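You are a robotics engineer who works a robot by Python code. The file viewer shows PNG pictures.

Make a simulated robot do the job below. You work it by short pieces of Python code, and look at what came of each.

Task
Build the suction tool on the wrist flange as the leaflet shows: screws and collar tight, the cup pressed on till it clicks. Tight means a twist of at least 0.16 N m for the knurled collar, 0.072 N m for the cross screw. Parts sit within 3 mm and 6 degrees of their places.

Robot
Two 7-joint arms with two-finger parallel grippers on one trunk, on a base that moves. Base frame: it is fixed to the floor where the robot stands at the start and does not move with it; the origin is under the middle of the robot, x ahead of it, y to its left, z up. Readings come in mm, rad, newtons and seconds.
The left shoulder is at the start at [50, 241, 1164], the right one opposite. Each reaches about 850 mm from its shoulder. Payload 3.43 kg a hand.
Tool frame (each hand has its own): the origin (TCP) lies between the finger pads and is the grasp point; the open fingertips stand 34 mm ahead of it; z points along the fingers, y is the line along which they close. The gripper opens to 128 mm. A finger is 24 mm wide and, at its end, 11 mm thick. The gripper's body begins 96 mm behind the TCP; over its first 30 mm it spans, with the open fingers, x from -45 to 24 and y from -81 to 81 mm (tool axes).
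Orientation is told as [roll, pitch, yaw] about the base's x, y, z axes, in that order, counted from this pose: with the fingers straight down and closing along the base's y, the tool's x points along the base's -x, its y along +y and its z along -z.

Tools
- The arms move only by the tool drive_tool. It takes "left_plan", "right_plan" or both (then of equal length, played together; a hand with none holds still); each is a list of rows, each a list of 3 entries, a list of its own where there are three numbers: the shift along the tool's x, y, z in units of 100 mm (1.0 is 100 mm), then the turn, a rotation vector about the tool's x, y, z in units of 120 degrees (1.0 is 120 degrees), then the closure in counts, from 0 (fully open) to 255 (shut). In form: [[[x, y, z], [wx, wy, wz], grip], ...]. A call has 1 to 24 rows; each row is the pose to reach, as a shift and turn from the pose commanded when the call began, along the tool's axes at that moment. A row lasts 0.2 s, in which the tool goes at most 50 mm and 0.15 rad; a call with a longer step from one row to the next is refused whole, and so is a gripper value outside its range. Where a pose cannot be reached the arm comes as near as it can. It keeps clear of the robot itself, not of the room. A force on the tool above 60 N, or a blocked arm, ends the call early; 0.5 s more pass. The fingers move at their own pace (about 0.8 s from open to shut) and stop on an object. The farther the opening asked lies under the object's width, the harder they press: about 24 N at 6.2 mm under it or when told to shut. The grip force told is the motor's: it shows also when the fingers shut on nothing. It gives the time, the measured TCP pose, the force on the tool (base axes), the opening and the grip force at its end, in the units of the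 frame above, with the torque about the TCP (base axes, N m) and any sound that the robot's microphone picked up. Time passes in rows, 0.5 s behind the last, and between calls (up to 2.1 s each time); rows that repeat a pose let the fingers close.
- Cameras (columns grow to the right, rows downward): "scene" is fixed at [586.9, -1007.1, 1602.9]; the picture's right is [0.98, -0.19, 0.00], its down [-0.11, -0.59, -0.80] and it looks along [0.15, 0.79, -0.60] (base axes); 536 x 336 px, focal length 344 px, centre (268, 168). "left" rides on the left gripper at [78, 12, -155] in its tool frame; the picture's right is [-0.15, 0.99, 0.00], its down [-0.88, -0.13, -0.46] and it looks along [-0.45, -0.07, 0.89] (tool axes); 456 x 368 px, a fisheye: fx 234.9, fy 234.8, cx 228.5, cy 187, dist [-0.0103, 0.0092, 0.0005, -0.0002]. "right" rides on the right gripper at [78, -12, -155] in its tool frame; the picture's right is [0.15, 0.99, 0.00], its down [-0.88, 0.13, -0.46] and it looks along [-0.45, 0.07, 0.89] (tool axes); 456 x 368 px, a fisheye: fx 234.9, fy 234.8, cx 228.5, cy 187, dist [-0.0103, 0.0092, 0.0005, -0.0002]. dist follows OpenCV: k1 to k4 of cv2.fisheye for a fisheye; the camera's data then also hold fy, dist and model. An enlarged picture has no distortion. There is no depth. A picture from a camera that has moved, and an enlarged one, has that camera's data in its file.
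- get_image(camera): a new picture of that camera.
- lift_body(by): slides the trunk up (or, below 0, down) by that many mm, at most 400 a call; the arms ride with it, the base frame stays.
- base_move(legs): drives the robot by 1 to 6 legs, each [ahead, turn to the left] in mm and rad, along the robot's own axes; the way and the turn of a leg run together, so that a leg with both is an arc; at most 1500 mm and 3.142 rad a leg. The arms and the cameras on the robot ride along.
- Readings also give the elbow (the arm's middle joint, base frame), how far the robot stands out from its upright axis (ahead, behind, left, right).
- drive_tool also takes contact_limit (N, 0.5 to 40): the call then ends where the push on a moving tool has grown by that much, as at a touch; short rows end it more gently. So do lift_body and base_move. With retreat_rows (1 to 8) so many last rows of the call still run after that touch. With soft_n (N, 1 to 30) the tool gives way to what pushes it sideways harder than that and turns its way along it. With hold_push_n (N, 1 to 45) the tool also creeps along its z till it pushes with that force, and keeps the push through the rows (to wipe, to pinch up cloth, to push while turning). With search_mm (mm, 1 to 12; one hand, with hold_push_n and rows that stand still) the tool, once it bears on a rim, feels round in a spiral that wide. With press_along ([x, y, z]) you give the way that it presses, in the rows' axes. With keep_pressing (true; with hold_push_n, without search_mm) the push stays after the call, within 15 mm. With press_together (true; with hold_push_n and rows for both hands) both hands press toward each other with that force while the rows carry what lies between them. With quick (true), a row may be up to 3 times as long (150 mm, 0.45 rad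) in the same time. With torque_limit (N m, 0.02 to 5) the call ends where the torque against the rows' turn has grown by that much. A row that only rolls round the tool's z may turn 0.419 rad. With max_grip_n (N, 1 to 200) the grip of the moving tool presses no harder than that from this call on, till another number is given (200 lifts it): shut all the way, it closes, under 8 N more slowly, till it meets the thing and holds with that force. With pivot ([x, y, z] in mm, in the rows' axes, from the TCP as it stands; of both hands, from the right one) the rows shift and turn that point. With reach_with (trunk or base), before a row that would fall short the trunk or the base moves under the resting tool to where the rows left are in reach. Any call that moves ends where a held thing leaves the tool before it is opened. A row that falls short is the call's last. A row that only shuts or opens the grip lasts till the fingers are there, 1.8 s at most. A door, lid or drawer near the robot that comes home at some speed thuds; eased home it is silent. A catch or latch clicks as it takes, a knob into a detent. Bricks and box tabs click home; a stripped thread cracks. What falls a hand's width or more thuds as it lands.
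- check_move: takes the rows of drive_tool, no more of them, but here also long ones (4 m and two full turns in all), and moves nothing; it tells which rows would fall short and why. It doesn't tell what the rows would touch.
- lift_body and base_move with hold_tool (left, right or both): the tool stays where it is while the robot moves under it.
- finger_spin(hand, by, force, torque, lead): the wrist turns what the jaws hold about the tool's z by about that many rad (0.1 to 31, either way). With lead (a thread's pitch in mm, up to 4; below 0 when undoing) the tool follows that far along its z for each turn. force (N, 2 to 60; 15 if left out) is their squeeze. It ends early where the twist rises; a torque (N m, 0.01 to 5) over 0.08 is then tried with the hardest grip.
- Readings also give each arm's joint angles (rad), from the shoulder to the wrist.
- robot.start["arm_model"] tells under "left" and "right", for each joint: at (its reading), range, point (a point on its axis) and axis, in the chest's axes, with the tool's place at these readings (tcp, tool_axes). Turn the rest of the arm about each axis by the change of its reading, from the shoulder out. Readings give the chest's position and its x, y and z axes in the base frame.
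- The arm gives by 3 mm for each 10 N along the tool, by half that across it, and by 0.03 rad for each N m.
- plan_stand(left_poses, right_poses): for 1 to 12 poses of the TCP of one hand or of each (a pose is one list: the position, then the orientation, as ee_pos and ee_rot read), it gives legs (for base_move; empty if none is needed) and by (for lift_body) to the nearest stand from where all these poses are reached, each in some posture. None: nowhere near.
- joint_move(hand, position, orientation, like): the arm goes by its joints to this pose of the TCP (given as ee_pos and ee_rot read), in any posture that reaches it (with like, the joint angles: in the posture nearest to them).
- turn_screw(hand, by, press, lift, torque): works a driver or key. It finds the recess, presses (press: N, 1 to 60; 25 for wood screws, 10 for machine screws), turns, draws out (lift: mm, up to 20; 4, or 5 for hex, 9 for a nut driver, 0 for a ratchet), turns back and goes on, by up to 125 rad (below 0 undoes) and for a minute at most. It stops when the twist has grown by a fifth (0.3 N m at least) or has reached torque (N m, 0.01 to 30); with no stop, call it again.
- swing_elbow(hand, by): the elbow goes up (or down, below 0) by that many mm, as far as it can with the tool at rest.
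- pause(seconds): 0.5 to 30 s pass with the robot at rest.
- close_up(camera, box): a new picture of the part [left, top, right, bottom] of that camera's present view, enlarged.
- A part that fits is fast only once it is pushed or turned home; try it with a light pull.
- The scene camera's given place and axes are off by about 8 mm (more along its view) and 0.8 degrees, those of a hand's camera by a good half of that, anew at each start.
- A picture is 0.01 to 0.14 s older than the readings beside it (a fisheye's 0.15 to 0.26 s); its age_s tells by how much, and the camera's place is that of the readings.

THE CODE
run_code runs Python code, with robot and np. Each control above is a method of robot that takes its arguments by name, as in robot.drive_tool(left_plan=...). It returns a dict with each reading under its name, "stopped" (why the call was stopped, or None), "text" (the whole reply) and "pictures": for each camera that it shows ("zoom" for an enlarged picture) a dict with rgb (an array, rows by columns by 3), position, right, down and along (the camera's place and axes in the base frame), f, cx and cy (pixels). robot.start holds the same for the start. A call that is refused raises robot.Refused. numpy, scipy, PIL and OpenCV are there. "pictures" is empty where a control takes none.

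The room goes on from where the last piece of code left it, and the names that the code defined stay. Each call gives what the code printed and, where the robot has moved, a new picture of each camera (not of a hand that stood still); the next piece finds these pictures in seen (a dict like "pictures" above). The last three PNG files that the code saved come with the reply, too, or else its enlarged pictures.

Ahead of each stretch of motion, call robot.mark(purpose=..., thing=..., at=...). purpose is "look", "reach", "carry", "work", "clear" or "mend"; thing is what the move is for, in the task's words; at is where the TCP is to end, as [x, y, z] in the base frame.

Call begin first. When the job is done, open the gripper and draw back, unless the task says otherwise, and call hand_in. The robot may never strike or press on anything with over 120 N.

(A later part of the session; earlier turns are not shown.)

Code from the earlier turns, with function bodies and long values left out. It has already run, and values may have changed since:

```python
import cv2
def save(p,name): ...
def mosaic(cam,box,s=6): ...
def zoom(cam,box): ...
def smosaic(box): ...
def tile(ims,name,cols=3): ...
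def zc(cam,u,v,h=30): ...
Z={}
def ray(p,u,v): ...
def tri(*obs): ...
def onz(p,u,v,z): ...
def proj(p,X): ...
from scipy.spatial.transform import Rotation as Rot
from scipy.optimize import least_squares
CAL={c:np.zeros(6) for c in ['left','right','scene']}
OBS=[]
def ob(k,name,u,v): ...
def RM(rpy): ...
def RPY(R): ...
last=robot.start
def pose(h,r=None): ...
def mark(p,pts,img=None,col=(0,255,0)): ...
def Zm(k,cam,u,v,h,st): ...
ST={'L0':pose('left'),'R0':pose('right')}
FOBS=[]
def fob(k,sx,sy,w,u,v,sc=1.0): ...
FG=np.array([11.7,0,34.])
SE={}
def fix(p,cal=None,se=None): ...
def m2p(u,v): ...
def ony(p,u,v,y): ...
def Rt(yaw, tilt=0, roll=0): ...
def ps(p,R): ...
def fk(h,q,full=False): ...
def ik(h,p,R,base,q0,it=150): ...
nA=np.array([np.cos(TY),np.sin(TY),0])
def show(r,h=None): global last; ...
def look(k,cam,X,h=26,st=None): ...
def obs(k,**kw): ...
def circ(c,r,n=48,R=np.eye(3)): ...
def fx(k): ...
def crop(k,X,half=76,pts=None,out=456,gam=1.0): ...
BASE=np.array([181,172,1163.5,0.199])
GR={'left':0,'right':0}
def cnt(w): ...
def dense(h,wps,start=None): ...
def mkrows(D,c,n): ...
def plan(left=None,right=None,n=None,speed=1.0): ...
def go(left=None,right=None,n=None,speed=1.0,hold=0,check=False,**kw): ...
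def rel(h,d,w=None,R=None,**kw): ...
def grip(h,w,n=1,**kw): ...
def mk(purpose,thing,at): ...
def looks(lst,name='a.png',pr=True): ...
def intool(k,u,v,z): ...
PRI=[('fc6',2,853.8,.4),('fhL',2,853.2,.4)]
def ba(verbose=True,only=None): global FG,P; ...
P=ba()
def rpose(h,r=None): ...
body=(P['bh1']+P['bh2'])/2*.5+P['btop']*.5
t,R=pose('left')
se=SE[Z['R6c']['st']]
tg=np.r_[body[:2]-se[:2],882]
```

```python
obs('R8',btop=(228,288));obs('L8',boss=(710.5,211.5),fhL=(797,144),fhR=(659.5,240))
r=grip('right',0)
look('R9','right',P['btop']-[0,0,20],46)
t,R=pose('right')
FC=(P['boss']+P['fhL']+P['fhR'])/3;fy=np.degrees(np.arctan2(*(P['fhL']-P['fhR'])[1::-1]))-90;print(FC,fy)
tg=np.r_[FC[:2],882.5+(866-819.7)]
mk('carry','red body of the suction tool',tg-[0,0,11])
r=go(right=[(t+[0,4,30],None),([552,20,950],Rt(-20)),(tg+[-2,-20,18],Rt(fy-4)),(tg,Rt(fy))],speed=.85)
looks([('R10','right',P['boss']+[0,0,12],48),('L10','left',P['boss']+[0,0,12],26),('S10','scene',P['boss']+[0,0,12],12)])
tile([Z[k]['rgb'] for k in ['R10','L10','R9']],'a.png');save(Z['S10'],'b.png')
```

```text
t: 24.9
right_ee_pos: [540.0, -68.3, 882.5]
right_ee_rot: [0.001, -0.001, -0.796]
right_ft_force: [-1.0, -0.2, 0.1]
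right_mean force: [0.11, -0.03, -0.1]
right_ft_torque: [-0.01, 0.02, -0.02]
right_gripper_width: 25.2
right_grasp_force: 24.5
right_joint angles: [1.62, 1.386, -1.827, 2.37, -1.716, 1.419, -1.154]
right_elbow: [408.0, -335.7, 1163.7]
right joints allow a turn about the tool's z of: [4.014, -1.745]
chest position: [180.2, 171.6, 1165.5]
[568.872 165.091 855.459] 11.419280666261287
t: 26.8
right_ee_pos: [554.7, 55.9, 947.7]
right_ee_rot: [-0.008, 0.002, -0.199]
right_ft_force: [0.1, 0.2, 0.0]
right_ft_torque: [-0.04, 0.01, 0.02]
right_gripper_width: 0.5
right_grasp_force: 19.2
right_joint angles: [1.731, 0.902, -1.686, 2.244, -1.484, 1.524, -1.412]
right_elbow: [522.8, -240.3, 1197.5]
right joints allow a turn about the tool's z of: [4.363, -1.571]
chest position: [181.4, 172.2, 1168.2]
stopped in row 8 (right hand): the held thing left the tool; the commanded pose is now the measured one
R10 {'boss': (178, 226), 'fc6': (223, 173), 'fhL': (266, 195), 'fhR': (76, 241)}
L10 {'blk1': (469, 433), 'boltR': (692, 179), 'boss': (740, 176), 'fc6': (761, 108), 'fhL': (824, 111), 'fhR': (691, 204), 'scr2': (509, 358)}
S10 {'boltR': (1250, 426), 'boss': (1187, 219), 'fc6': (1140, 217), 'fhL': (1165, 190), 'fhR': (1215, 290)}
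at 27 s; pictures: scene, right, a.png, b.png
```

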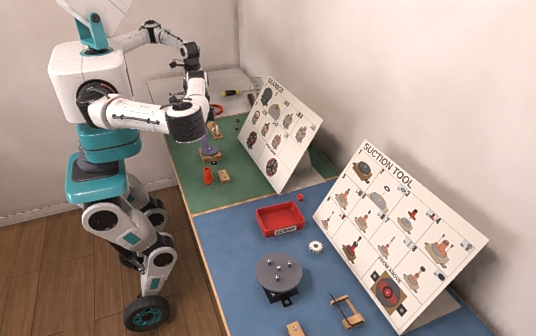

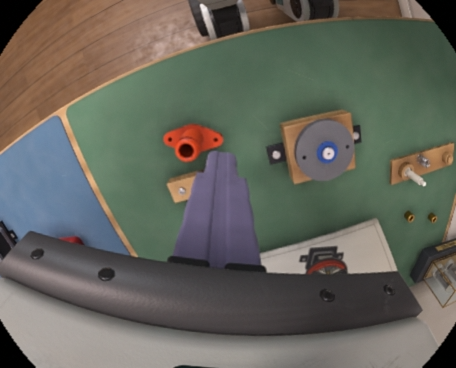

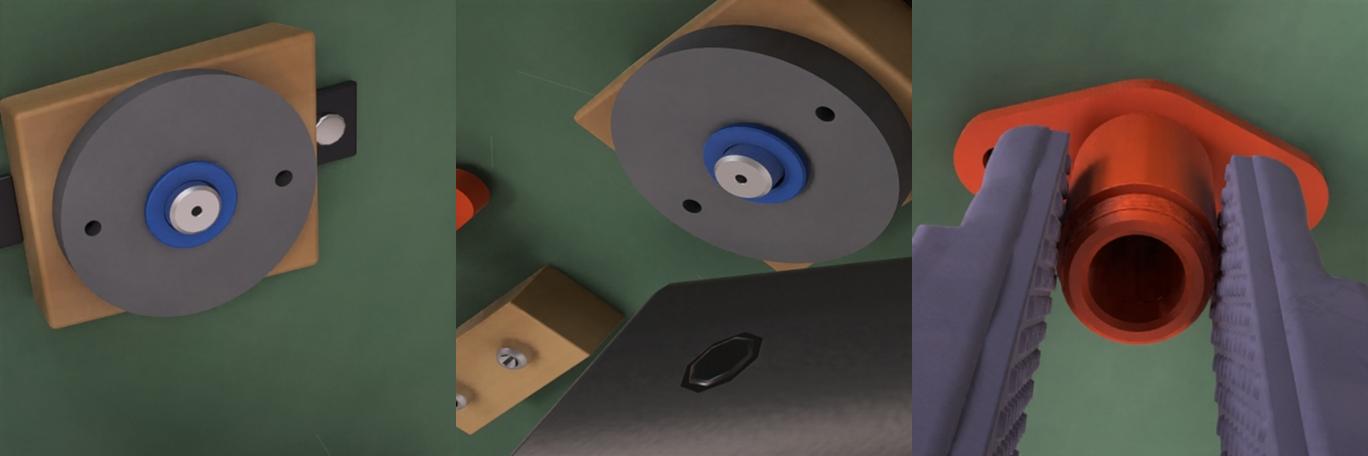

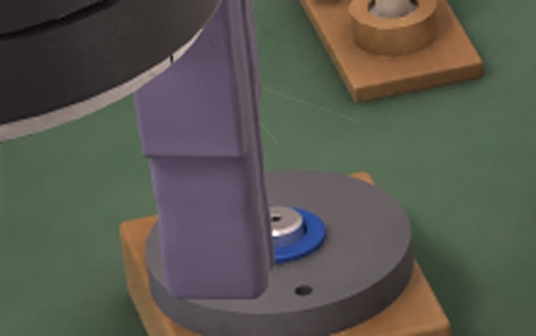

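```python
print(GR, r['text'][-400:])
obs('R10',boss=(196.5,211.5),fhL=(283.5,178.5),fhR=(93,228))
looks([('R11','right',[548,0,840],40),('R11s','right',P['scr1'],30),('L11','left',[548,0,840],26)])
look('S11','scene',[570,0,840],14);save(Z['S11'],'b.png')
```

```text
{'left': 193.2421875, 'right': 255.0} bout the tool's z of: [4.363, -1.571]
trunk travel left (down, up): [-339.0, 62.0]
robot x, y, heading: [181.1, 174.5, 0.197]
stands out: [445.0, 280.0, 505.0, 533.0]
chest position: [181.4, 172.2, 1168.2]
chest axes: [[0.9803, 0.1977, -0.0004], [-0.1977, 0.9803, -0.0006], [0.0003, 0.0006, 1.0]]
stopped in row 8 (right hand): the held thing left the tool; the commanded pose is now the measured one
R11 {'bh2': (55, 292)}
R11s {'blk1': (639, 307), 'blk2': (582, 170), 'scr1': (693, 230), 'scr2': (872, 187)}
L11 {'bh1': (1012, 200), 'bh2': (1148, 234), 'blk1': (1304, 330), 'blk2': (1249, 296), 'btop': (966, 297), 'scr1': (1290, 306), 'scr2': (1331, 278)}
at 27 s; pictures: a.png, b.png
```

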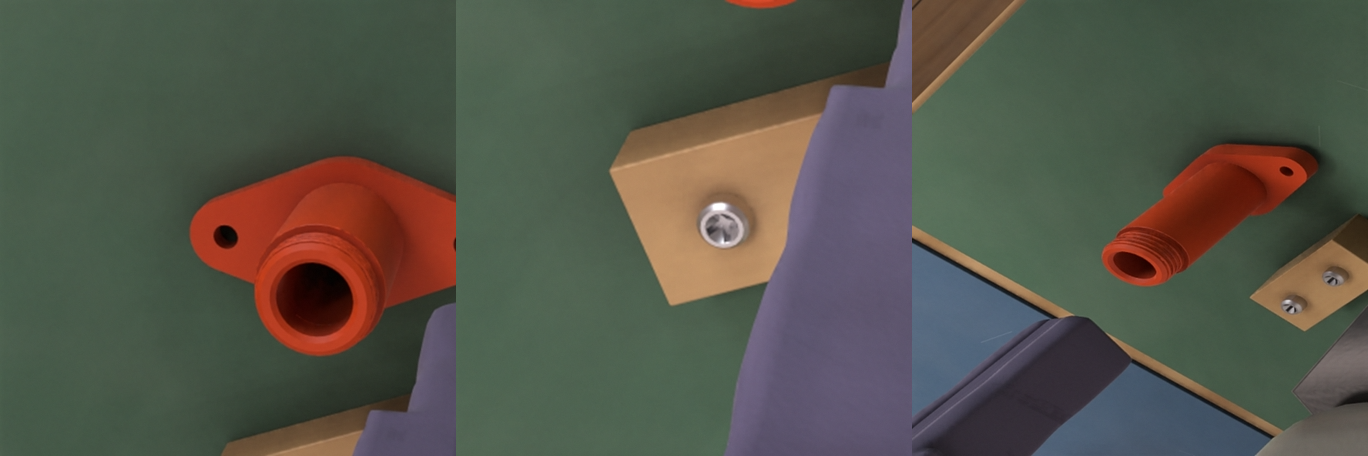

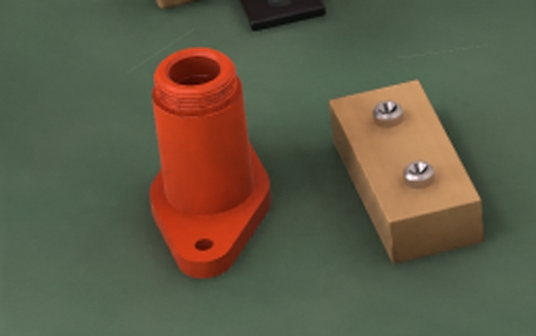

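```python
look('R11b','right',[548,12,835],44)
def blob(k,u,v,r=20,th=None,ch=None):
    im=Z[k]['rgb'].astype(float);g=im.mean(2) if ch is None else im[...,ch]
    u%=im.shape[1];v%=im.shape[0]
    for _ in range(3):
        yy,xx=np.mgrid[:g.shape[0],:g.shape[1]];d=np.hypot(xx-u,yy-v)
        bg=np.median(g[(d>r)&(d<r+3)]);t_=th or (g[d<r].min()+(bg-g[d<r].min())*.7)
        m=(d<r)&(g<t_);u,v=xx[m].mean(),yy[m].mean()
    return u,v
obs('R11s',blk1=(671,306),blk2=(610,171),scr1=(724,229))
top=onz(fix(Z['R11']),314.5,299.5,868.7);h1=onz(fix(Z['R11']),226,237,825.7);print(top,h1)
h2=2*top-h1;h2[2]=825.7
h1=onz(fix(Z['R11b']),*blob('R11b',*proj(fix(Z['R11b']),h1)[0],ch=0),825.7);h2=onz(fix(Z['R11b']),*blob('R11b',*proj(fix(Z['R11b']),h2)[0],ch=0),825.7)
by=np.degrees(np.arctan2(*(h2-h1)[1::-1]))-90;print(h1,h2,(h1+h2)/2,np.linalg.norm(h2-h1),by)
assert abs(np.linalg.norm(h2-h1)-54)<1
c=((h1+h2)/2+top)/2
tg=np.r_[c[:2],869]
mk('mend','red body of the suction tool',tg)
t,R=pose('right')
r=go(right=[(tg+[0,3,62],Rt(by-30),42),(tg,Rt(by-35),42)],n=10)
looks([('R12','right',np.r_[c[:2],845],48)],pr=False)
```

```text
[552.2  18.7 868.7] [549.9  -8.5 825.7]
[549.7  -8.7 825.7] [554.5  45.5 825.7] [552.1  18.4 825.7] 54.412131000356894 -5.060961443127269
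t: 29.3
right_ee_pos: [552.4, 17.6, 868.1]
right_ee_rot: [-0.004, -0.001, -0.698]
right_ft_force: [-1.0, 0.5, 0.0]
right_ft_torque: [0.02, 0.0, -0.02]
right_gripper_width: 40.9
right_grasp_force: 0.0
right_joint angles: [1.578, 1.03, -1.822, 2.278, -1.73, 1.388, -0.983]
right_elbow: [503.1, -271.5, 1164.4]
right joints allow a turn about the tool's z of: [4.014, -1.92]
chest position: [180.9, 171.6, 1166.6]
at 29 s; pictures: scene, right, a.png
```

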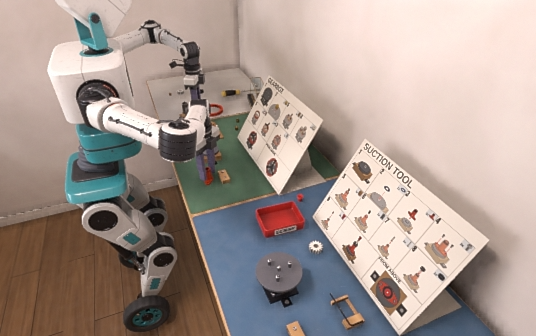

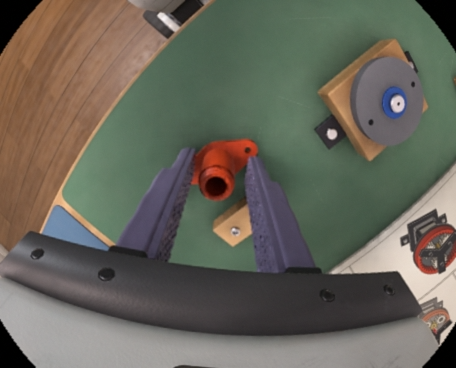

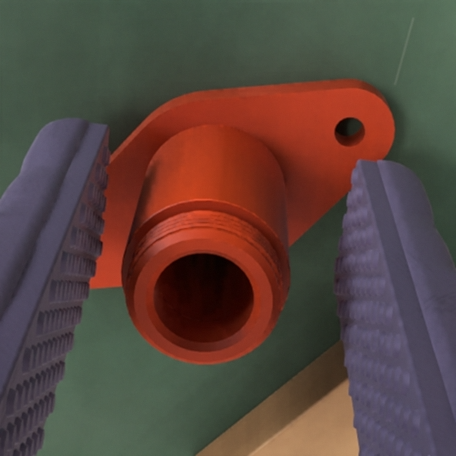

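```python
r=grip('right',0,n=3)
look('R13','right',np.r_[c[:2],845],48)
t,R=pose('right')
tg=np.r_[FC[:2],868.1+(865-819.7)]
mk('carry','red body of the suction tool',tg-[0,0,11])
yaw=np.degrees(last['right_ee_rot'][2])+fy-by
r=go(right=[(t+[0,3,30],None),([558,70,922],Rt(yaw-8)),(tg+[-2,-20,8],Rt(yaw-1)),(tg,Rt(yaw))],speed=.5)
looks([('R14','right',P['boss']+[0,0,20],48),('L14','left',P['boss']+[0,0,12],26),('S14','scene',P['boss']+[0,0,12],12)])
tile([Z[k]['rgb'] for k in ['R14','L14','R13']],'a.png');save(Z['S14'],'b.png')
```

```text
t: 30.4
right_ee_pos: [552.3, 17.6, 868.1]
right_ee_rot: [-0.002, -0.001, -0.698]
right_ft_force: [0.2, 0.2, -0.8]
right_mean force: [-0.03, -0.21, -0.09]
right_ft_torque: [-0.01, -0.02, 0.0]
right_gripper_width: 24.9
right_grasp_force: 24.0
right_joint angles: [1.578, 1.03, -1.82, 2.278, -1.73, 1.388, -0.983]
right_elbow: [503.1, -271.5, 1164.4]
right joints allow a turn about the tool's z of: [4.014, -1.92]
chest position: [180.9, 171.6, 1166.6]
t: 33.1
right_ee_pos: [568.7, 165.5, 915.8]
right_ee_rot: [0.006, 0.004, -0.413]
right_ft_force: [-0.3, 0.1, -0.3]
right_ft_torque: [-0.01, -0.03, 0.01]
right_gripper_width: 24.9
right_grasp_force: 23.9
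right_joint angles: [1.641, 0.52, -1.702, 1.991, -1.555, 1.452, -1.065]
right_elbow: [577.6, -132.9, 1184.7]
right joints allow a turn about the tool's z of: [4.014, -1.92]
chest position: [180.9, 171.6, 1166.4]
R14 {'boltR': (27, 242), 'boss': (231, 193), 'fc6': (278, 103), 'fhL': (355, 120), 'fhR': (115, 238)}
L14 {'blk1': (472, 431), 'boltR': (695, 178), 'boss': (743, 175), 'fc6': (764, 107), 'fhL': (827, 110), 'fhR': (694, 202), 'scr2': (511, 356)}
S14 {'boltR': (1250, 426), 'boss': (1187, 219), 'fc6': (1140, 217), 'fhL': (1165, 190), 'fhR': (1215, 290)}
at 33 s; pictures: scene, right, a.png, b.png
```

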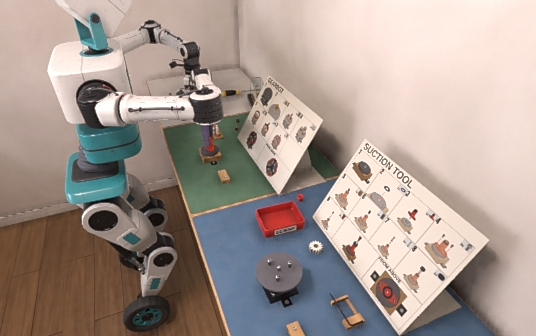

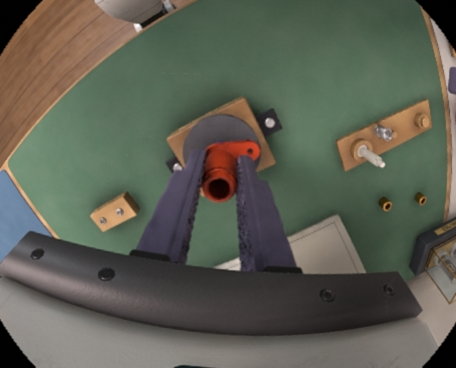

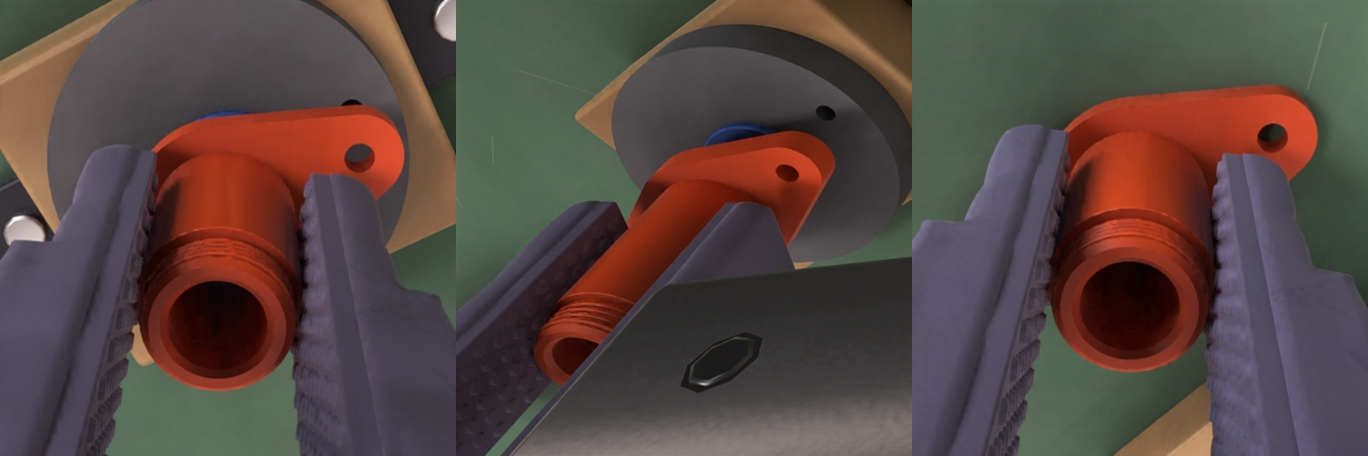

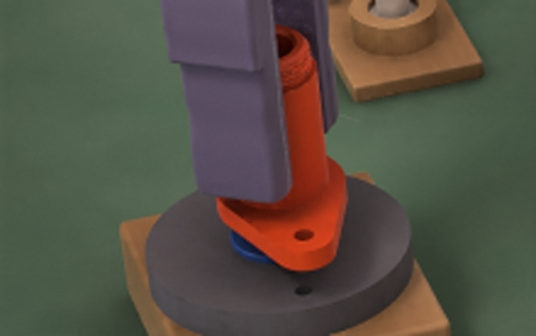

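```python
def resect(st,lst):
    ss=np.array([.5,.5,.5,.0017,.0017,.0017])
    def f(x): return np.r_[x,np.concatenate([(proj(fix(Z[k],None,x*ss),P[n] if isinstance(n,str) else n)[0]-[u%456,v%456]) for k,n,u,v in lst])]
    s=least_squares(f,np.zeros(6));SE[st]=s.x*ss;print(st,SE[st],s.fun[6:].round(1))
looks([('R14a','right',(P['scr1']+P['scr2'])/2,34),('R14b','right',P['boss']+[0,0,-15],76),('R14c','right',P['pin']+[40,0,0],50)])
```

```text
R14a {'blk1': (197, 291), 'blk2': (116, 209), 'scr1': (200, 236), 'scr2': (307, 184)}
R14b {'boltR': (565, 286), 'boss': (685, 257), 'fc6': (713, 205), 'fhL': (758, 215), 'fhR': (617, 284)}
R14c {'bush1': (1061, 356), 'bush2': (1216, 344), 'peg': (1253, 96), 'pin': (1097, 154), 'plunger': (1042, 244), 'spring': (1070, 156)}
at 33 s; pictures: a.png
```

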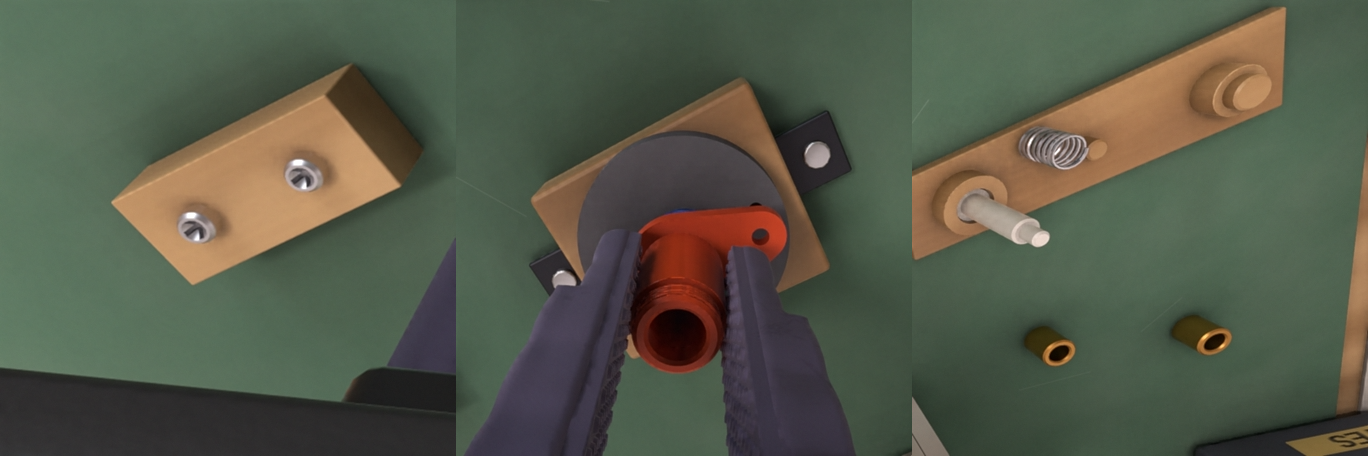

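```python
obs('R14a',blk1=(192,285),blk2=(111,202),scr1=(195.5,230),scr2=(301,177.5));obs('R14b',boltR=(564,280));obs('R14',fhL=(351.5,111))
obs('R14c',bush1=(1058.5,352),bush2=(1213.5,341),peg=(1251.5,91.5),pin=(1096,150.5),plunger=(1040.5,239),spring=(1069,151))
obs('L14',fhL=(825,113));obs('S14',fhR=(303,290))
obs('R14',hn=(359.5,157.5));obs('L14',hn=(787.5,173))
P=ba(only=['hn','fhL','fhR','boss'])
print(SE[Z['R14']['st']])
print('top',onz(fx('R14'),219.5,327,P['hn'][2]+43),'far',onz(fx('S14'),303.5,235,P['hn'][2]))
```

```text
left [ 0.292  0.927 -6.217] [ 0.011 -0.251 -0.189]
right [ 5.689 -0.555 15.966] [ 0.123 -0.114  0.494]
scene [-6.835 -5.666 -8.882] [0.267 0.112 0.001]
boss [568.5 165.4 860. ] [0.2 0.2 0.3]
fhL [563.1 191.9 853.2] [0.2 0.2 0.3]
fhR [573.9 139.  853.3] [0.2 0.2 0.3]
hn [566.2 191.  872.1] [0.3 0.3 0.5]
rms 1.01 [(('R_drv', 'valve'), 2.9), (('L_b', 'blk1'), 2.8), (('R10', 'fhL'), 2.6), (('S_body', 'btop'), 2.5)]
[ 1.398  0.584  0.464  0.    -0.001  0.003]
top [571.1 164.5 915.1] far [575.7 137.3 872.1]
at 33 s; pictures: none, as the robot has not moved
```

```python
def about(h,pt,newpt,Rn):
    t,R=pose(h);return np.array(newpt,float)-Rn@R.T@(np.array(pt,float)-t)
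Rn=RM([-0.002,-0.001,last['right_ee_rot'][2]+np.radians(1.2)])
tg=about('right',[571.0,164.4,866],[568.5,165.4,866],Rn)
r=go(right=[(tg+[0,0,-4],Rn),(tg+[0,0,-15],Rn)],n=7,contact_limit=5)
looks([('R15','right',P['boss']+[0,0,12],48),('L15','left',P['boss']+[0,0,5],22),('R15b','right',P['fhL']+[0,0,6],14)]);look('S15','scene',P['boss']+[0,0,12],12);save(Z['S15'],'b.png')
```

```text
t: 35.1
right_ee_pos: [566.3, 166.9, 903.1]
right_ee_rot: [-0.004, -0.006, -0.395]
right_ft_force: [0.3, -0.1, 1.0]
right_ft_torque: [0.03, -0.03, -0.01]
right_gripper_width: 24.9
right_grasp_force: 24.1
right_joint angles: [1.621, 0.504, -1.721, 1.993, -1.587, 1.443, -1.061]
right_elbow: [580.7, -132.4, 1177.2]
right joints allow a turn about the tool's z of: [4.014, -1.92]
chest position: [180.9, 171.6, 1166.4]
stopped in row 7 (right hand): the force on the tool changed by as much as was asked; the commanded pose now lies on the row's line, as far along as the tool got
R15 {'boltR': (19, 248), 'boss': (231, 206), 'fc6': (282, 114), 'fhL': (363, 132), 'fhR': (109, 250), 'hn': (370, 185)}
L15 {'boltR': (665, 198), 'boss': (723, 195), 'fc6': (749, 112), 'fhL': (825, 116), 'fhR': (663, 229), 'hn': (779, 188)}
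R15b {'boss': (928, 327), 'fc6': (1009, 180), 'fhL': (1137, 210), 'hn': (1148, 294)}
at 35 s; pictures: scene, right, a.png, b.png
```

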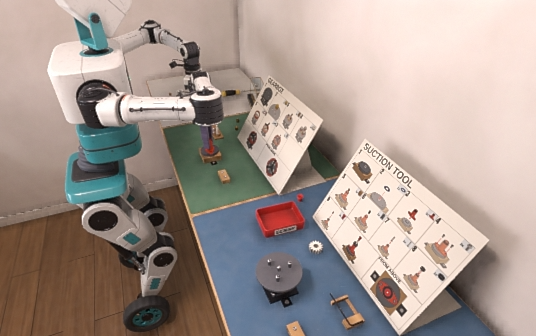

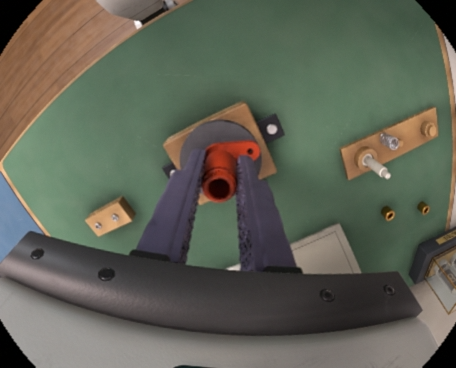

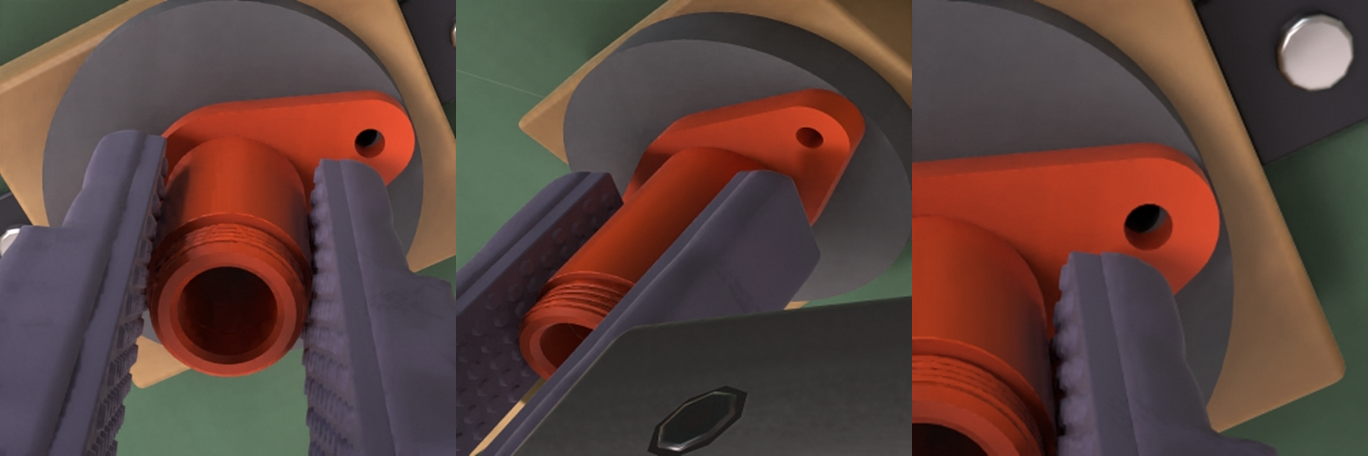

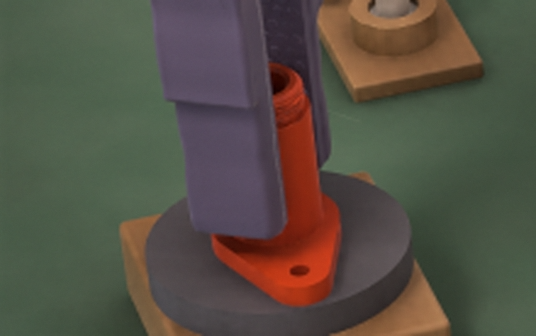

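```python
obs('R14b',boltL=(817,155));obs('R10',boltL=(331,128.5));obs('R15b',boltL=(1316,53));obs('L1fl',boltL=(1325.5,1124))
looks([('R15a','right',(P['scr1']+P['scr2'])/2,34),('R15c','right',P['pin']+[40,0,0],50)])
im=crop('R15b',(1148-912,226),45,gam=.55)
tile([Z['R15a']['rgb'],Z['R15c']['rgb'],im],'a.png')
print(blob('S15',299,270,14,ch=0),blob('S14',303,290,14),blob('S10',303,290,14))
print('far',onz(fx('S15'),*blob('S15',299,270,14,ch=0),859.4),onz(fx('S10'),*blob('S10',303,290,14),853.3))
```

```text
R15a {'blk1': (204, 285), 'blk2': (123, 203), 'scr1': (207, 232), 'scr2': (312, 183)}
R15c {'bush1': (600, 352), 'bush2': (758, 343), 'peg': (809, 93), 'pin': (645, 149), 'plunger': (589, 243), 'spring': (619, 152)}
(np.float64(298.1470588235294), np.float64(268.11344537815125)) (np.float64(305.31474103585657), np.float64(282.1772908366534)) (np.float64(303.0748299319728), np.float64(290.3333333333333))
far [573.3 140.8 859.4] [573.9 139.  853.3]
at 35 s; pictures: a.png
```

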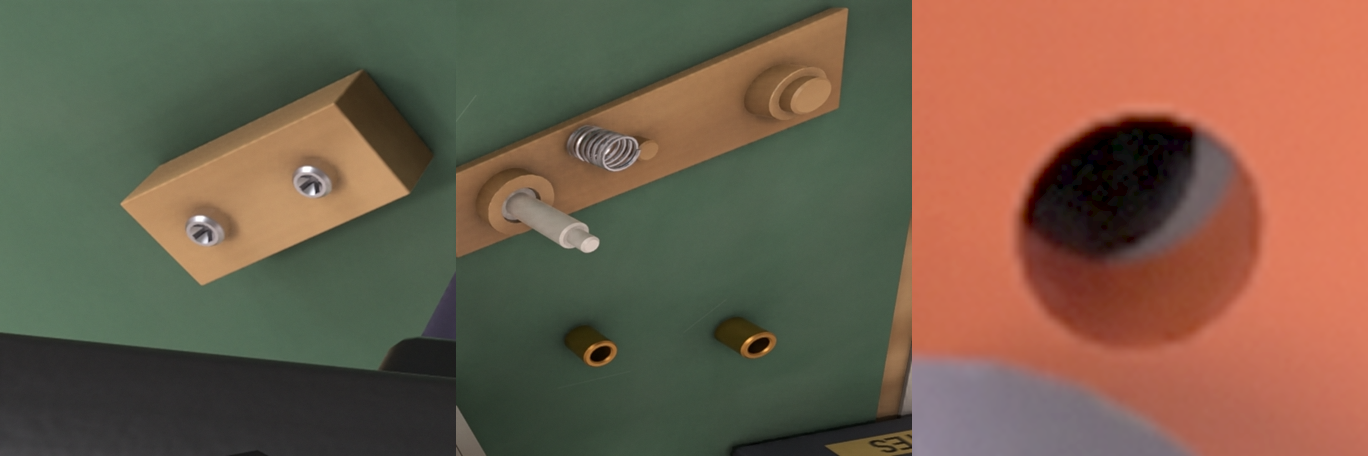

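```python
r=rel('right',[0.3,-0.7,-0.2],n=2)
look('R16','right',P['fhL']+[0,0,6],14);look('S16','scene',P['boss']+[0,0,12],12)
uv=blob('R16',236,226,32,ch=0);print(uv)
tile([crop('R16',uv,45,gam=.55),crop('S16',(299,270),45)],'a.png')
print('far',onz(fx('S16'),*blob('S16',299,270,12,ch=0),859.6))
```

```text
t: 35.5
right_ee_pos: [566.3, 166.9, 903.1]
right_ee_rot: [-0.004, -0.006, -0.395]
right_ft_force: [-0.2, -0.6, 0.2]
right_ft_torque: [0.0, 0.0, 0.03]
right_gripper_width: 24.9
right_grasp_force: 24.1
right_joint angles: [1.621, 0.504, -1.721, 1.993, -1.587, 1.443, -1.061]
right_elbow: [577.8, -127.4, 1178.4]
right joints allow a turn about the tool's z of: [4.014, -1.92]
chest position: [180.9, 171.6, 1166.4]
(np.float64(235.1893981225842), np.float64(227.28658199889563))
far [573.4 139.5 859.6]
at 36 s; pictures: scene, a.png
```

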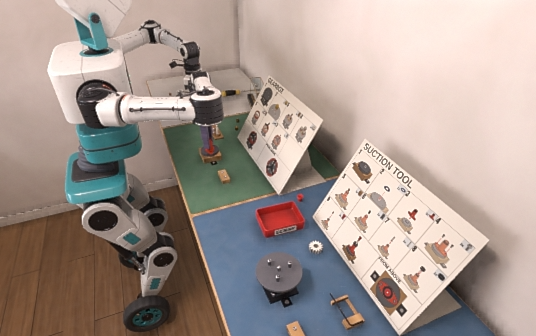

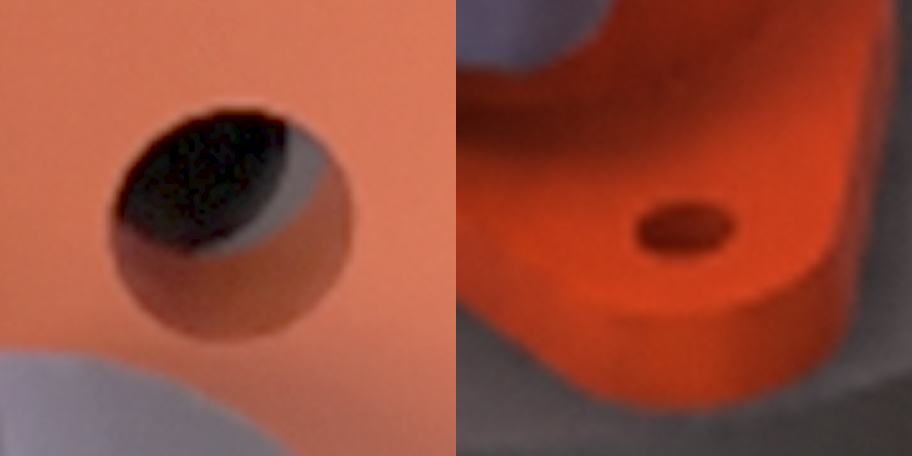

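```python
look('R16','right',P['fhL']+[0,0,6],14);a=crop('R16',blob('R16',236,226,32,ch=0),45,gam=.55)
r=rel('right',[0.2,-0.6,0],n=1,hold=2)
look('R17','right',P['fhL']+[0,0,6],14);look('S17','scene',P['boss']+[0,0,12],12)
uv=blob('R17',236,226,32,ch=0);print(uv)
tile([a,crop('R17',uv,45,gam=.55),crop('S17',(299,270),45)],'a.png')
print('far',onz(fx('S17'),*blob('S17',299,270,12,ch=0),859.6))
```

```text
t: 36.2
right_ee_pos: [566.6, 165.2, 902.7]
right_ee_rot: [-0.004, -0.006, -0.395]
right_ft_force: [0.1, 0.2, -0.8]
right_mean force: [0.56, 0.14, 0.06]
right_ft_torque: [0.02, 0.0, 0.0]
right_gripper_width: 24.9
right_grasp_force: 24.8
right_joint angles: [1.621, 0.508, -1.721, 1.993, -1.587, 1.443, -1.065]
right_elbow: [578.6, -129.7, 1178.2]
right joints allow a turn about the tool's z of: [4.014, -1.92]
chest position: [180.9, 171.6, 1166.4]
(np.float64(220.27358490566039), np.float64(235.10987791342953))
far [574.1 138.5 859.6]
at 36 s; pictures: scene, a.png
```

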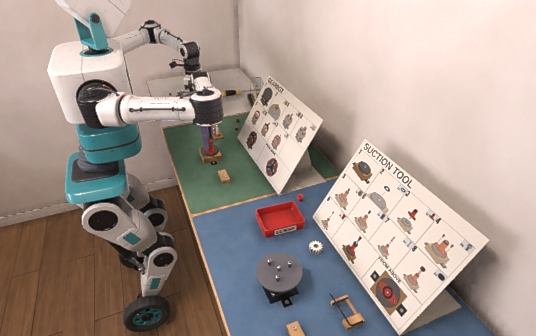

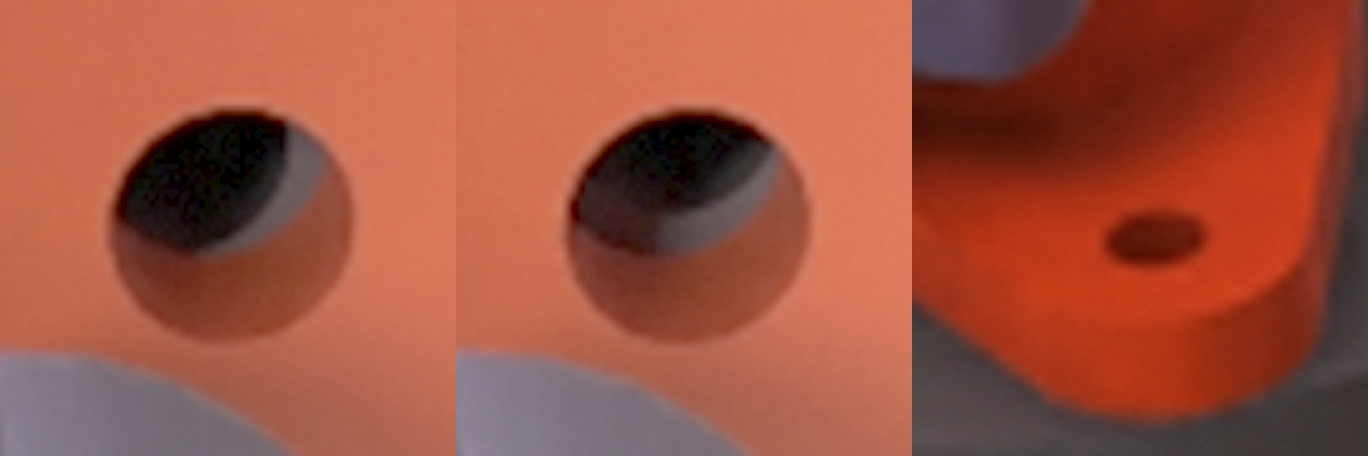

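```python
look('R17','right',P['fhL']+[0,0,6],14);look('S17','scene',P['boss']+[0,0,12],12);look('L17','left',P['boss']+[0,0,5],22)
uv=blob('R17',220,235,32,ch=0);print(uv)
tile([crop('R17',uv,45,gam=.55),crop('S17',(299,270),45),Z['R17']['rgb']],'a.png')
print('far',onz(fx('S17'),*blob('S17',299,270,12,ch=0),859.6))
print(blob('L15',810,137,20,ch=0),blob('L17',810,137,20,ch=0),Z['L15']['cx'],Z['L17']['cx'],Z['L15']['cy'],Z['L17']['cy'])
```

```text
(np.float64(220.23619464188081), np.float64(235.48387096774192))
far [574.1 138.5 859.6]
(np.float64(354.4015247776366), np.float64(145.6861499364676)) (np.float64(353.03080872913995), np.float64(148.42875481386392)) 1267.9 1267.9 -171.4 -171.4
at 36 s; pictures: a.png
```

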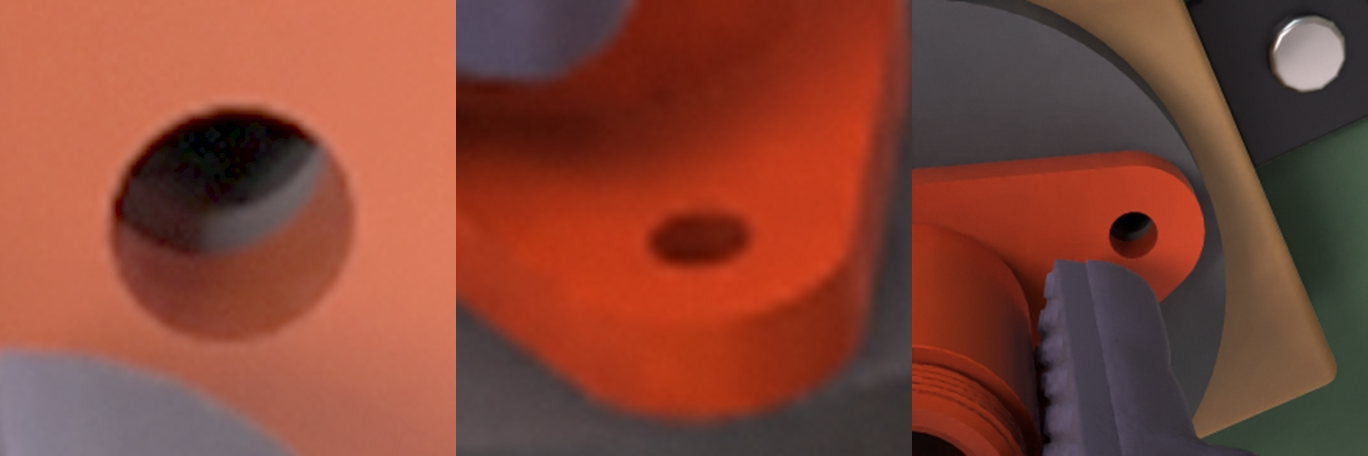

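```python
r=show(robot.pause(seconds=0.5),'right')
look('R17','right',P['fhL']+[0,0,6],14);look('S17','scene',P['boss']+[0,0,12],12)
uv=blob('R17',220,235,32,ch=0);print(uv)
tile([crop('R17',uv,45,gam=.55),crop('S17',(299,270),45),Z['R17']['rgb']],'a.png')
print('far',onz(fx('S17'),*blob('S17',299,270,12,ch=0),859.6))
```

```text
t: 36.7
right_ee_pos: [566.6, 165.1, 902.7]
right_ee_rot: [-0.004, -0.006, -0.395]
right_ft_force: [0.3, -0.2, 0.8]
right_mean force: [0.07, 0.42, 0.03]
right_ft_torque: [0.04, 0.0, 0.0]
right_gripper_width: 24.9
right_grasp_force: 23.6
right_joint angles: [1.621, 0.508, -1.721, 1.993, -1.587, 1.443, -1.065]
right_elbow: [578.6, -129.7, 1178.2]
chest position: [180.9, 171.6, 1166.4]
(np.float64(220.2513691128149), np.float64(235.5208105147864))
far [574.1 138.4 859.6]
at 37 s; pictures: scene, a.png
```

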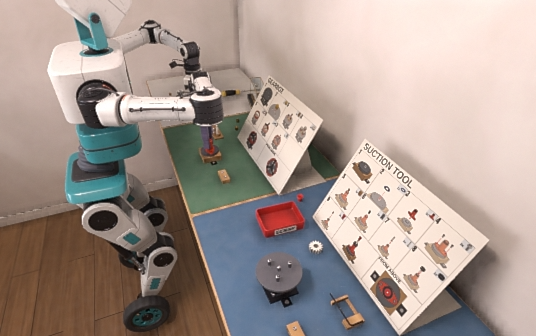

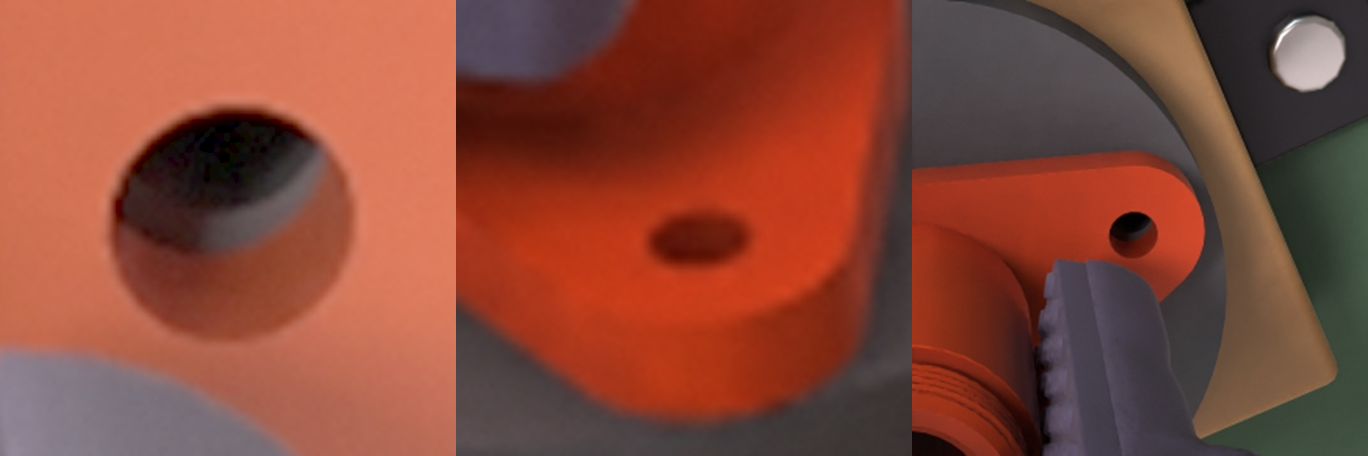

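```python
def Rz(a): return Rot.from_euler('z',np.radians(a)).as_matrix()
r=rel('right',[-0.5,0.5,-0.1],R=Rz(0.4)@pose('right')[1],n=1,hold=3)
look('R17','right',P['fhL']+[0,0,6],14);look('S17','scene',P['boss']+[0,0,12],12)
uv=blob('R17',228,231,32,ch=0);print(uv)
tile([crop('R17',uv,45,gam=.55),crop('S17',(299,270),45),Z['R17']['rgb']],'a.png')
print('far',onz(fx('S17'),*blob('S17',299,270,12,ch=0),859.6))
```

```text
t: 37.6
right_ee_pos: [566.2, 165.7, 902.7]
right_ee_rot: [-0.001, -0.006, -0.385]
right_ft_force: [-0.4, -0.9, -0.3]
right_mean force: [0.38, -0.07, 0.05]
right_ft_torque: [0.03, 0.01, 0.02]
right_gripper_width: 24.9
right_grasp_force: 24.0
right_joint angles: [1.621, 0.506, -1.719, 1.993, -1.587, 1.443, -1.072]
right_elbow: [578.2, -131.4, 1177.5]
right joints allow a turn about the tool's z of: [4.014, -1.92]
chest position: [181.0, 171.5, 1166.4]
(np.float64(213.25181869054282), np.float64(227.3217683268047))
far [574.  138.8 859.6]
at 38 s; pictures: scene, a.png
```

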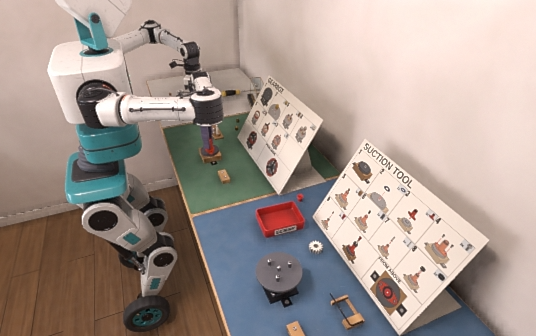

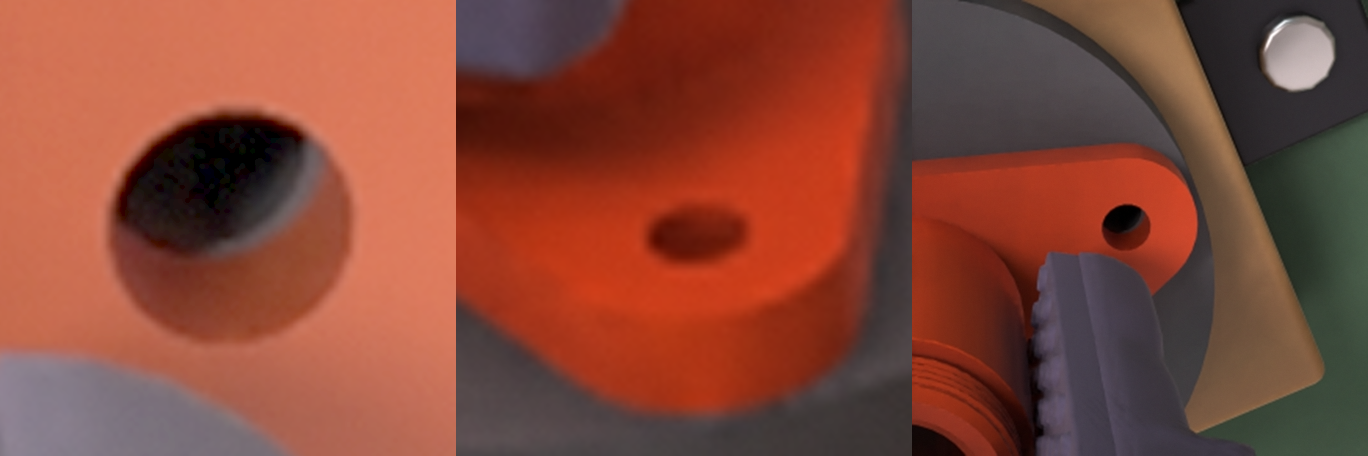

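```python
t,R=pose('right')
Rl=Rot.from_rotvec(-np.radians(25)*nA).as_matrix()@Rt(-30);print(Rl[:,2])
print(ik('right',[600,-170,1090],Rl,BASE,last['right_joint angles']))
w=[(t+[0,0,50],None),([585,40,1040],None),([600,-170,1090],Rl,16)]
go(right=w,check=True)
```

```text
[ 0.083 -0.414 -0.906]
(array([ 2.618,  1.189, -2.266,  2.116, -1.444,  1.967, -1.681]), np.float64(0.00010821149136666082), np.float64(0.040546489900848304), array([ 407.844, -315.979, 1269.26 ]))
12 rows every row is in reach
at 38 s; pictures: scene
```

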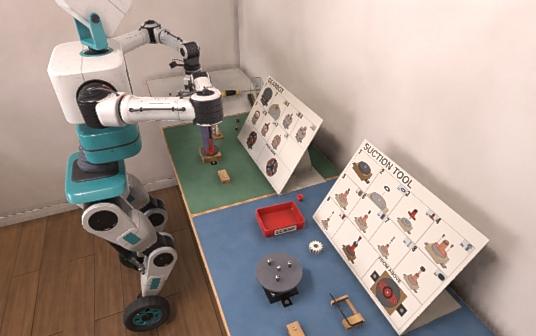

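```python
mk('clear','red body of the suction tool',t+[0,0,50])
r=grip('right',38,n=2)
look('R18','right',P['fhL']+[0,0,6],14);a=crop('R18',blob('R18',213,227,32,ch=0),45,gam=.55)
mk('look','a driver for the cross screws',[600,-170,1090])
r=go(right=w,speed=.9)
look('L19','left',P['boss']+[0,0,15],26)
tile([a,Z['L19']['rgb']],'a.png')
```

```text
t: 38.6
right_ee_pos: [566.2, 165.6, 902.7]
right_ee_rot: [-0.001, -0.006, -0.385]
right_ft_force: [0.0, -0.7, -0.3]
right_mean force: [0.17, 0.08, 0.07]
right_ft_torque: [-0.01, 0.04, 0.0]
right_gripper_width: 37.9
right_grasp_force: 0.1
right_joint angles: [1.621, 0.508, -1.721, 1.993, -1.587, 1.443, -1.072]
right_elbow: [578.2, -131.4, 1177.5]
right joints allow a turn about the tool's z of: [4.014, -1.92]
chest position: [180.9, 171.6, 1166.4]
t: 41.7
right_ee_pos: [601.6, -168.1, 1091.2]
right_ee_rot: [-0.338, -0.274, -0.473]
right_ft_force: [0.2, 0.1, 0.5]
right_ft_torque: [-0.07, -0.02, -0.01]
right_gripper_width: 17.0
right_grasp_force: 0.0
right_joint angles: [2.489, 1.211, -2.124, 2.11, -1.466, 2.011, -1.674]
right_elbow: [415.5, -316.9, 1259.0]
right joints allow a turn about the tool's z of: [4.712, -1.222]
chest position: [180.9, 171.6, 1166.3]
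at 42 s; pictures: scene, right, a.png
```

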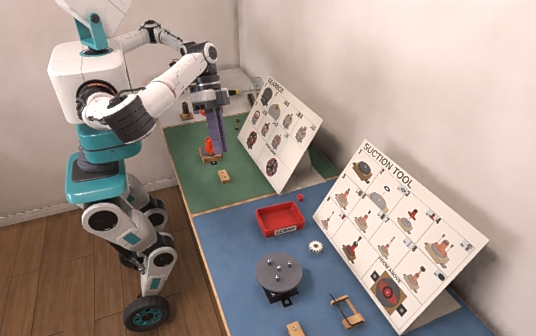

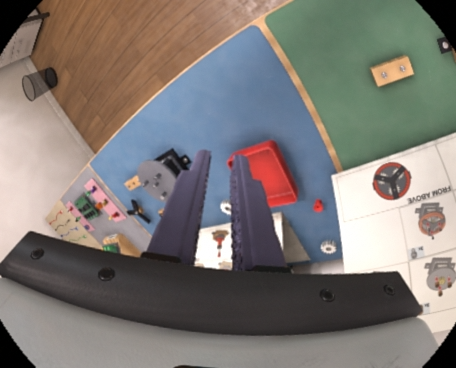

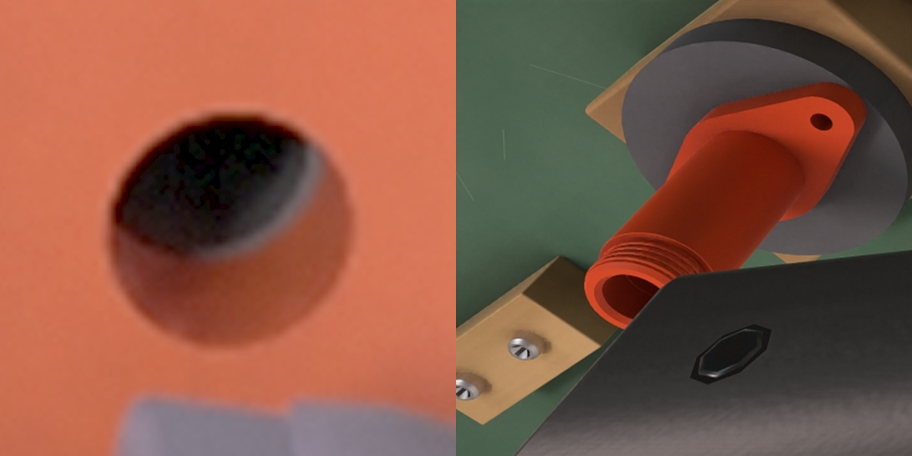

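```python
st='R%.1f'%last['t'];ST[st]=pose('right')
for k,u,v,h in [('R19a',85,205,26),('R19b',65,225,24),('R19c',112,238,24),('R19d',145,195,30),('R19e',322,205,26),('R19f',392,72,26)]: Zm(k,'right',u,v,h,st)
tile([Z['R19'+c]['rgb'] for c in 'abcdef'],'a.png')
```

```text
at 42 s; pictures: a.png
```

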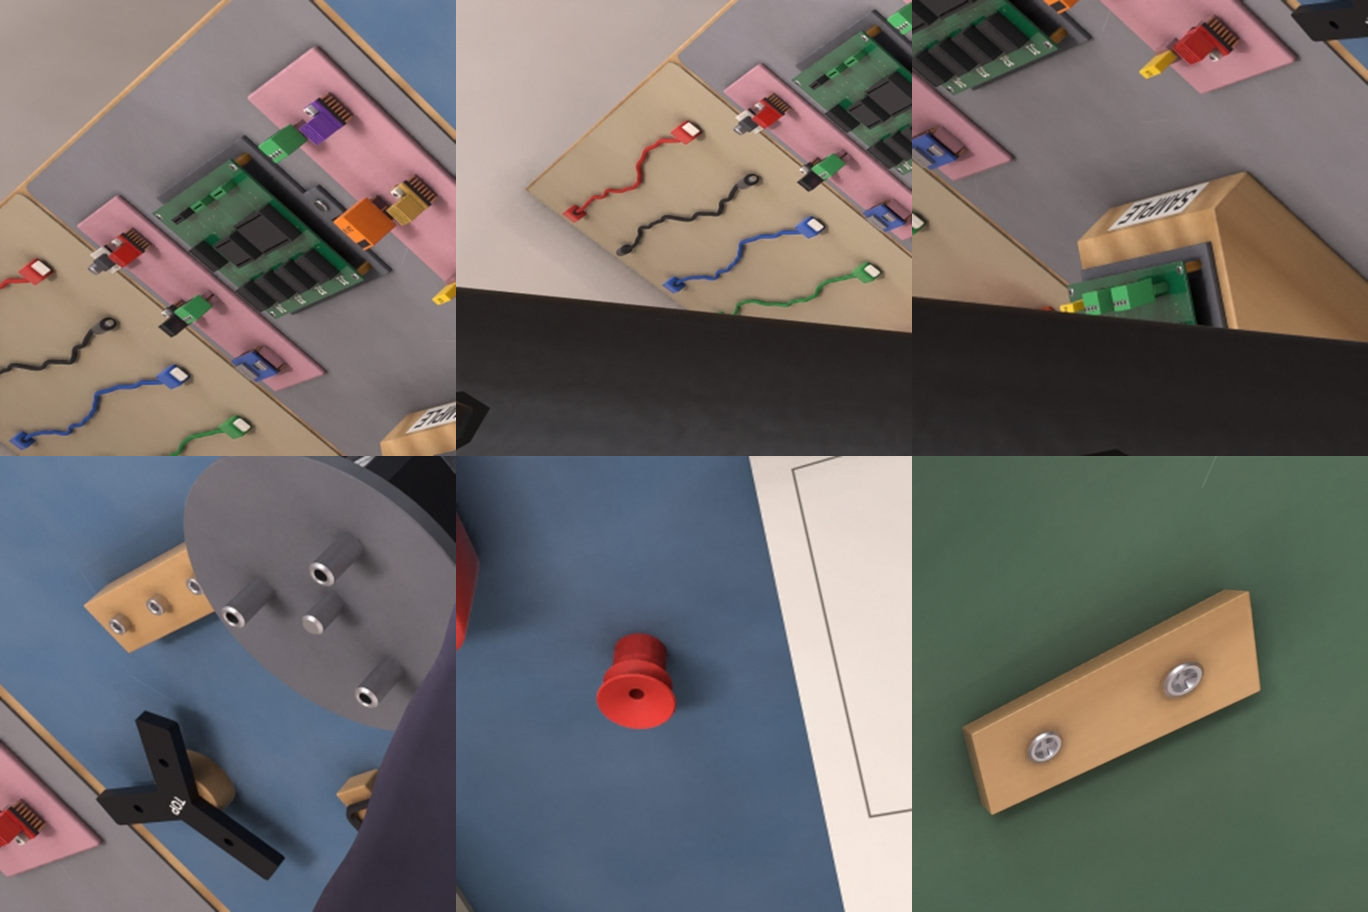

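```python
def reaim(k,u,v,f,n=456,up=None):
    p=Z[k];K=np.array([[p['f'],0,p['cx']],[0,p['f'],p['cy']],[0,0,1]])
    d=np.linalg.inv(K)@[u,v,1];d/=np.linalg.norm(d)
    dn=np.array([0,1.,0]) if up is None else -np.stack([p['right'],p['down'],p['along']])@np.array(up,float)
    x=np.cross(dn,d);x/=np.linalg.norm(x);y=np.cross(d,x)
    H=K@np.stack([x,y,d],1)@np.linalg.inv(np.array([[f,0,n/2],[0,f,n/2],[0,0,1]]))
    return cv2.warpPerspective(p['rgb'],H,(n,n),flags=cv2.INTER_CUBIC|cv2.WARP_INVERSE_MAP)
st='L%.1f'%last['t'];ST[st]=pose('left')
Zm('L19t','left',443,224,6,st);Zm('L19d','left',420,190,36,st)
tile([reaim('L3tip',203,300,9000),reaim('L19t',228,228,9000),Z['L19t']['rgb'],Z['L19d']['rgb']],'a.png')
Zm('S19t','scene',262,90,8,'S0');save(Z['S19t'],'b.png')
```

```text
at 42 s; pictures: a.png, b.png
```

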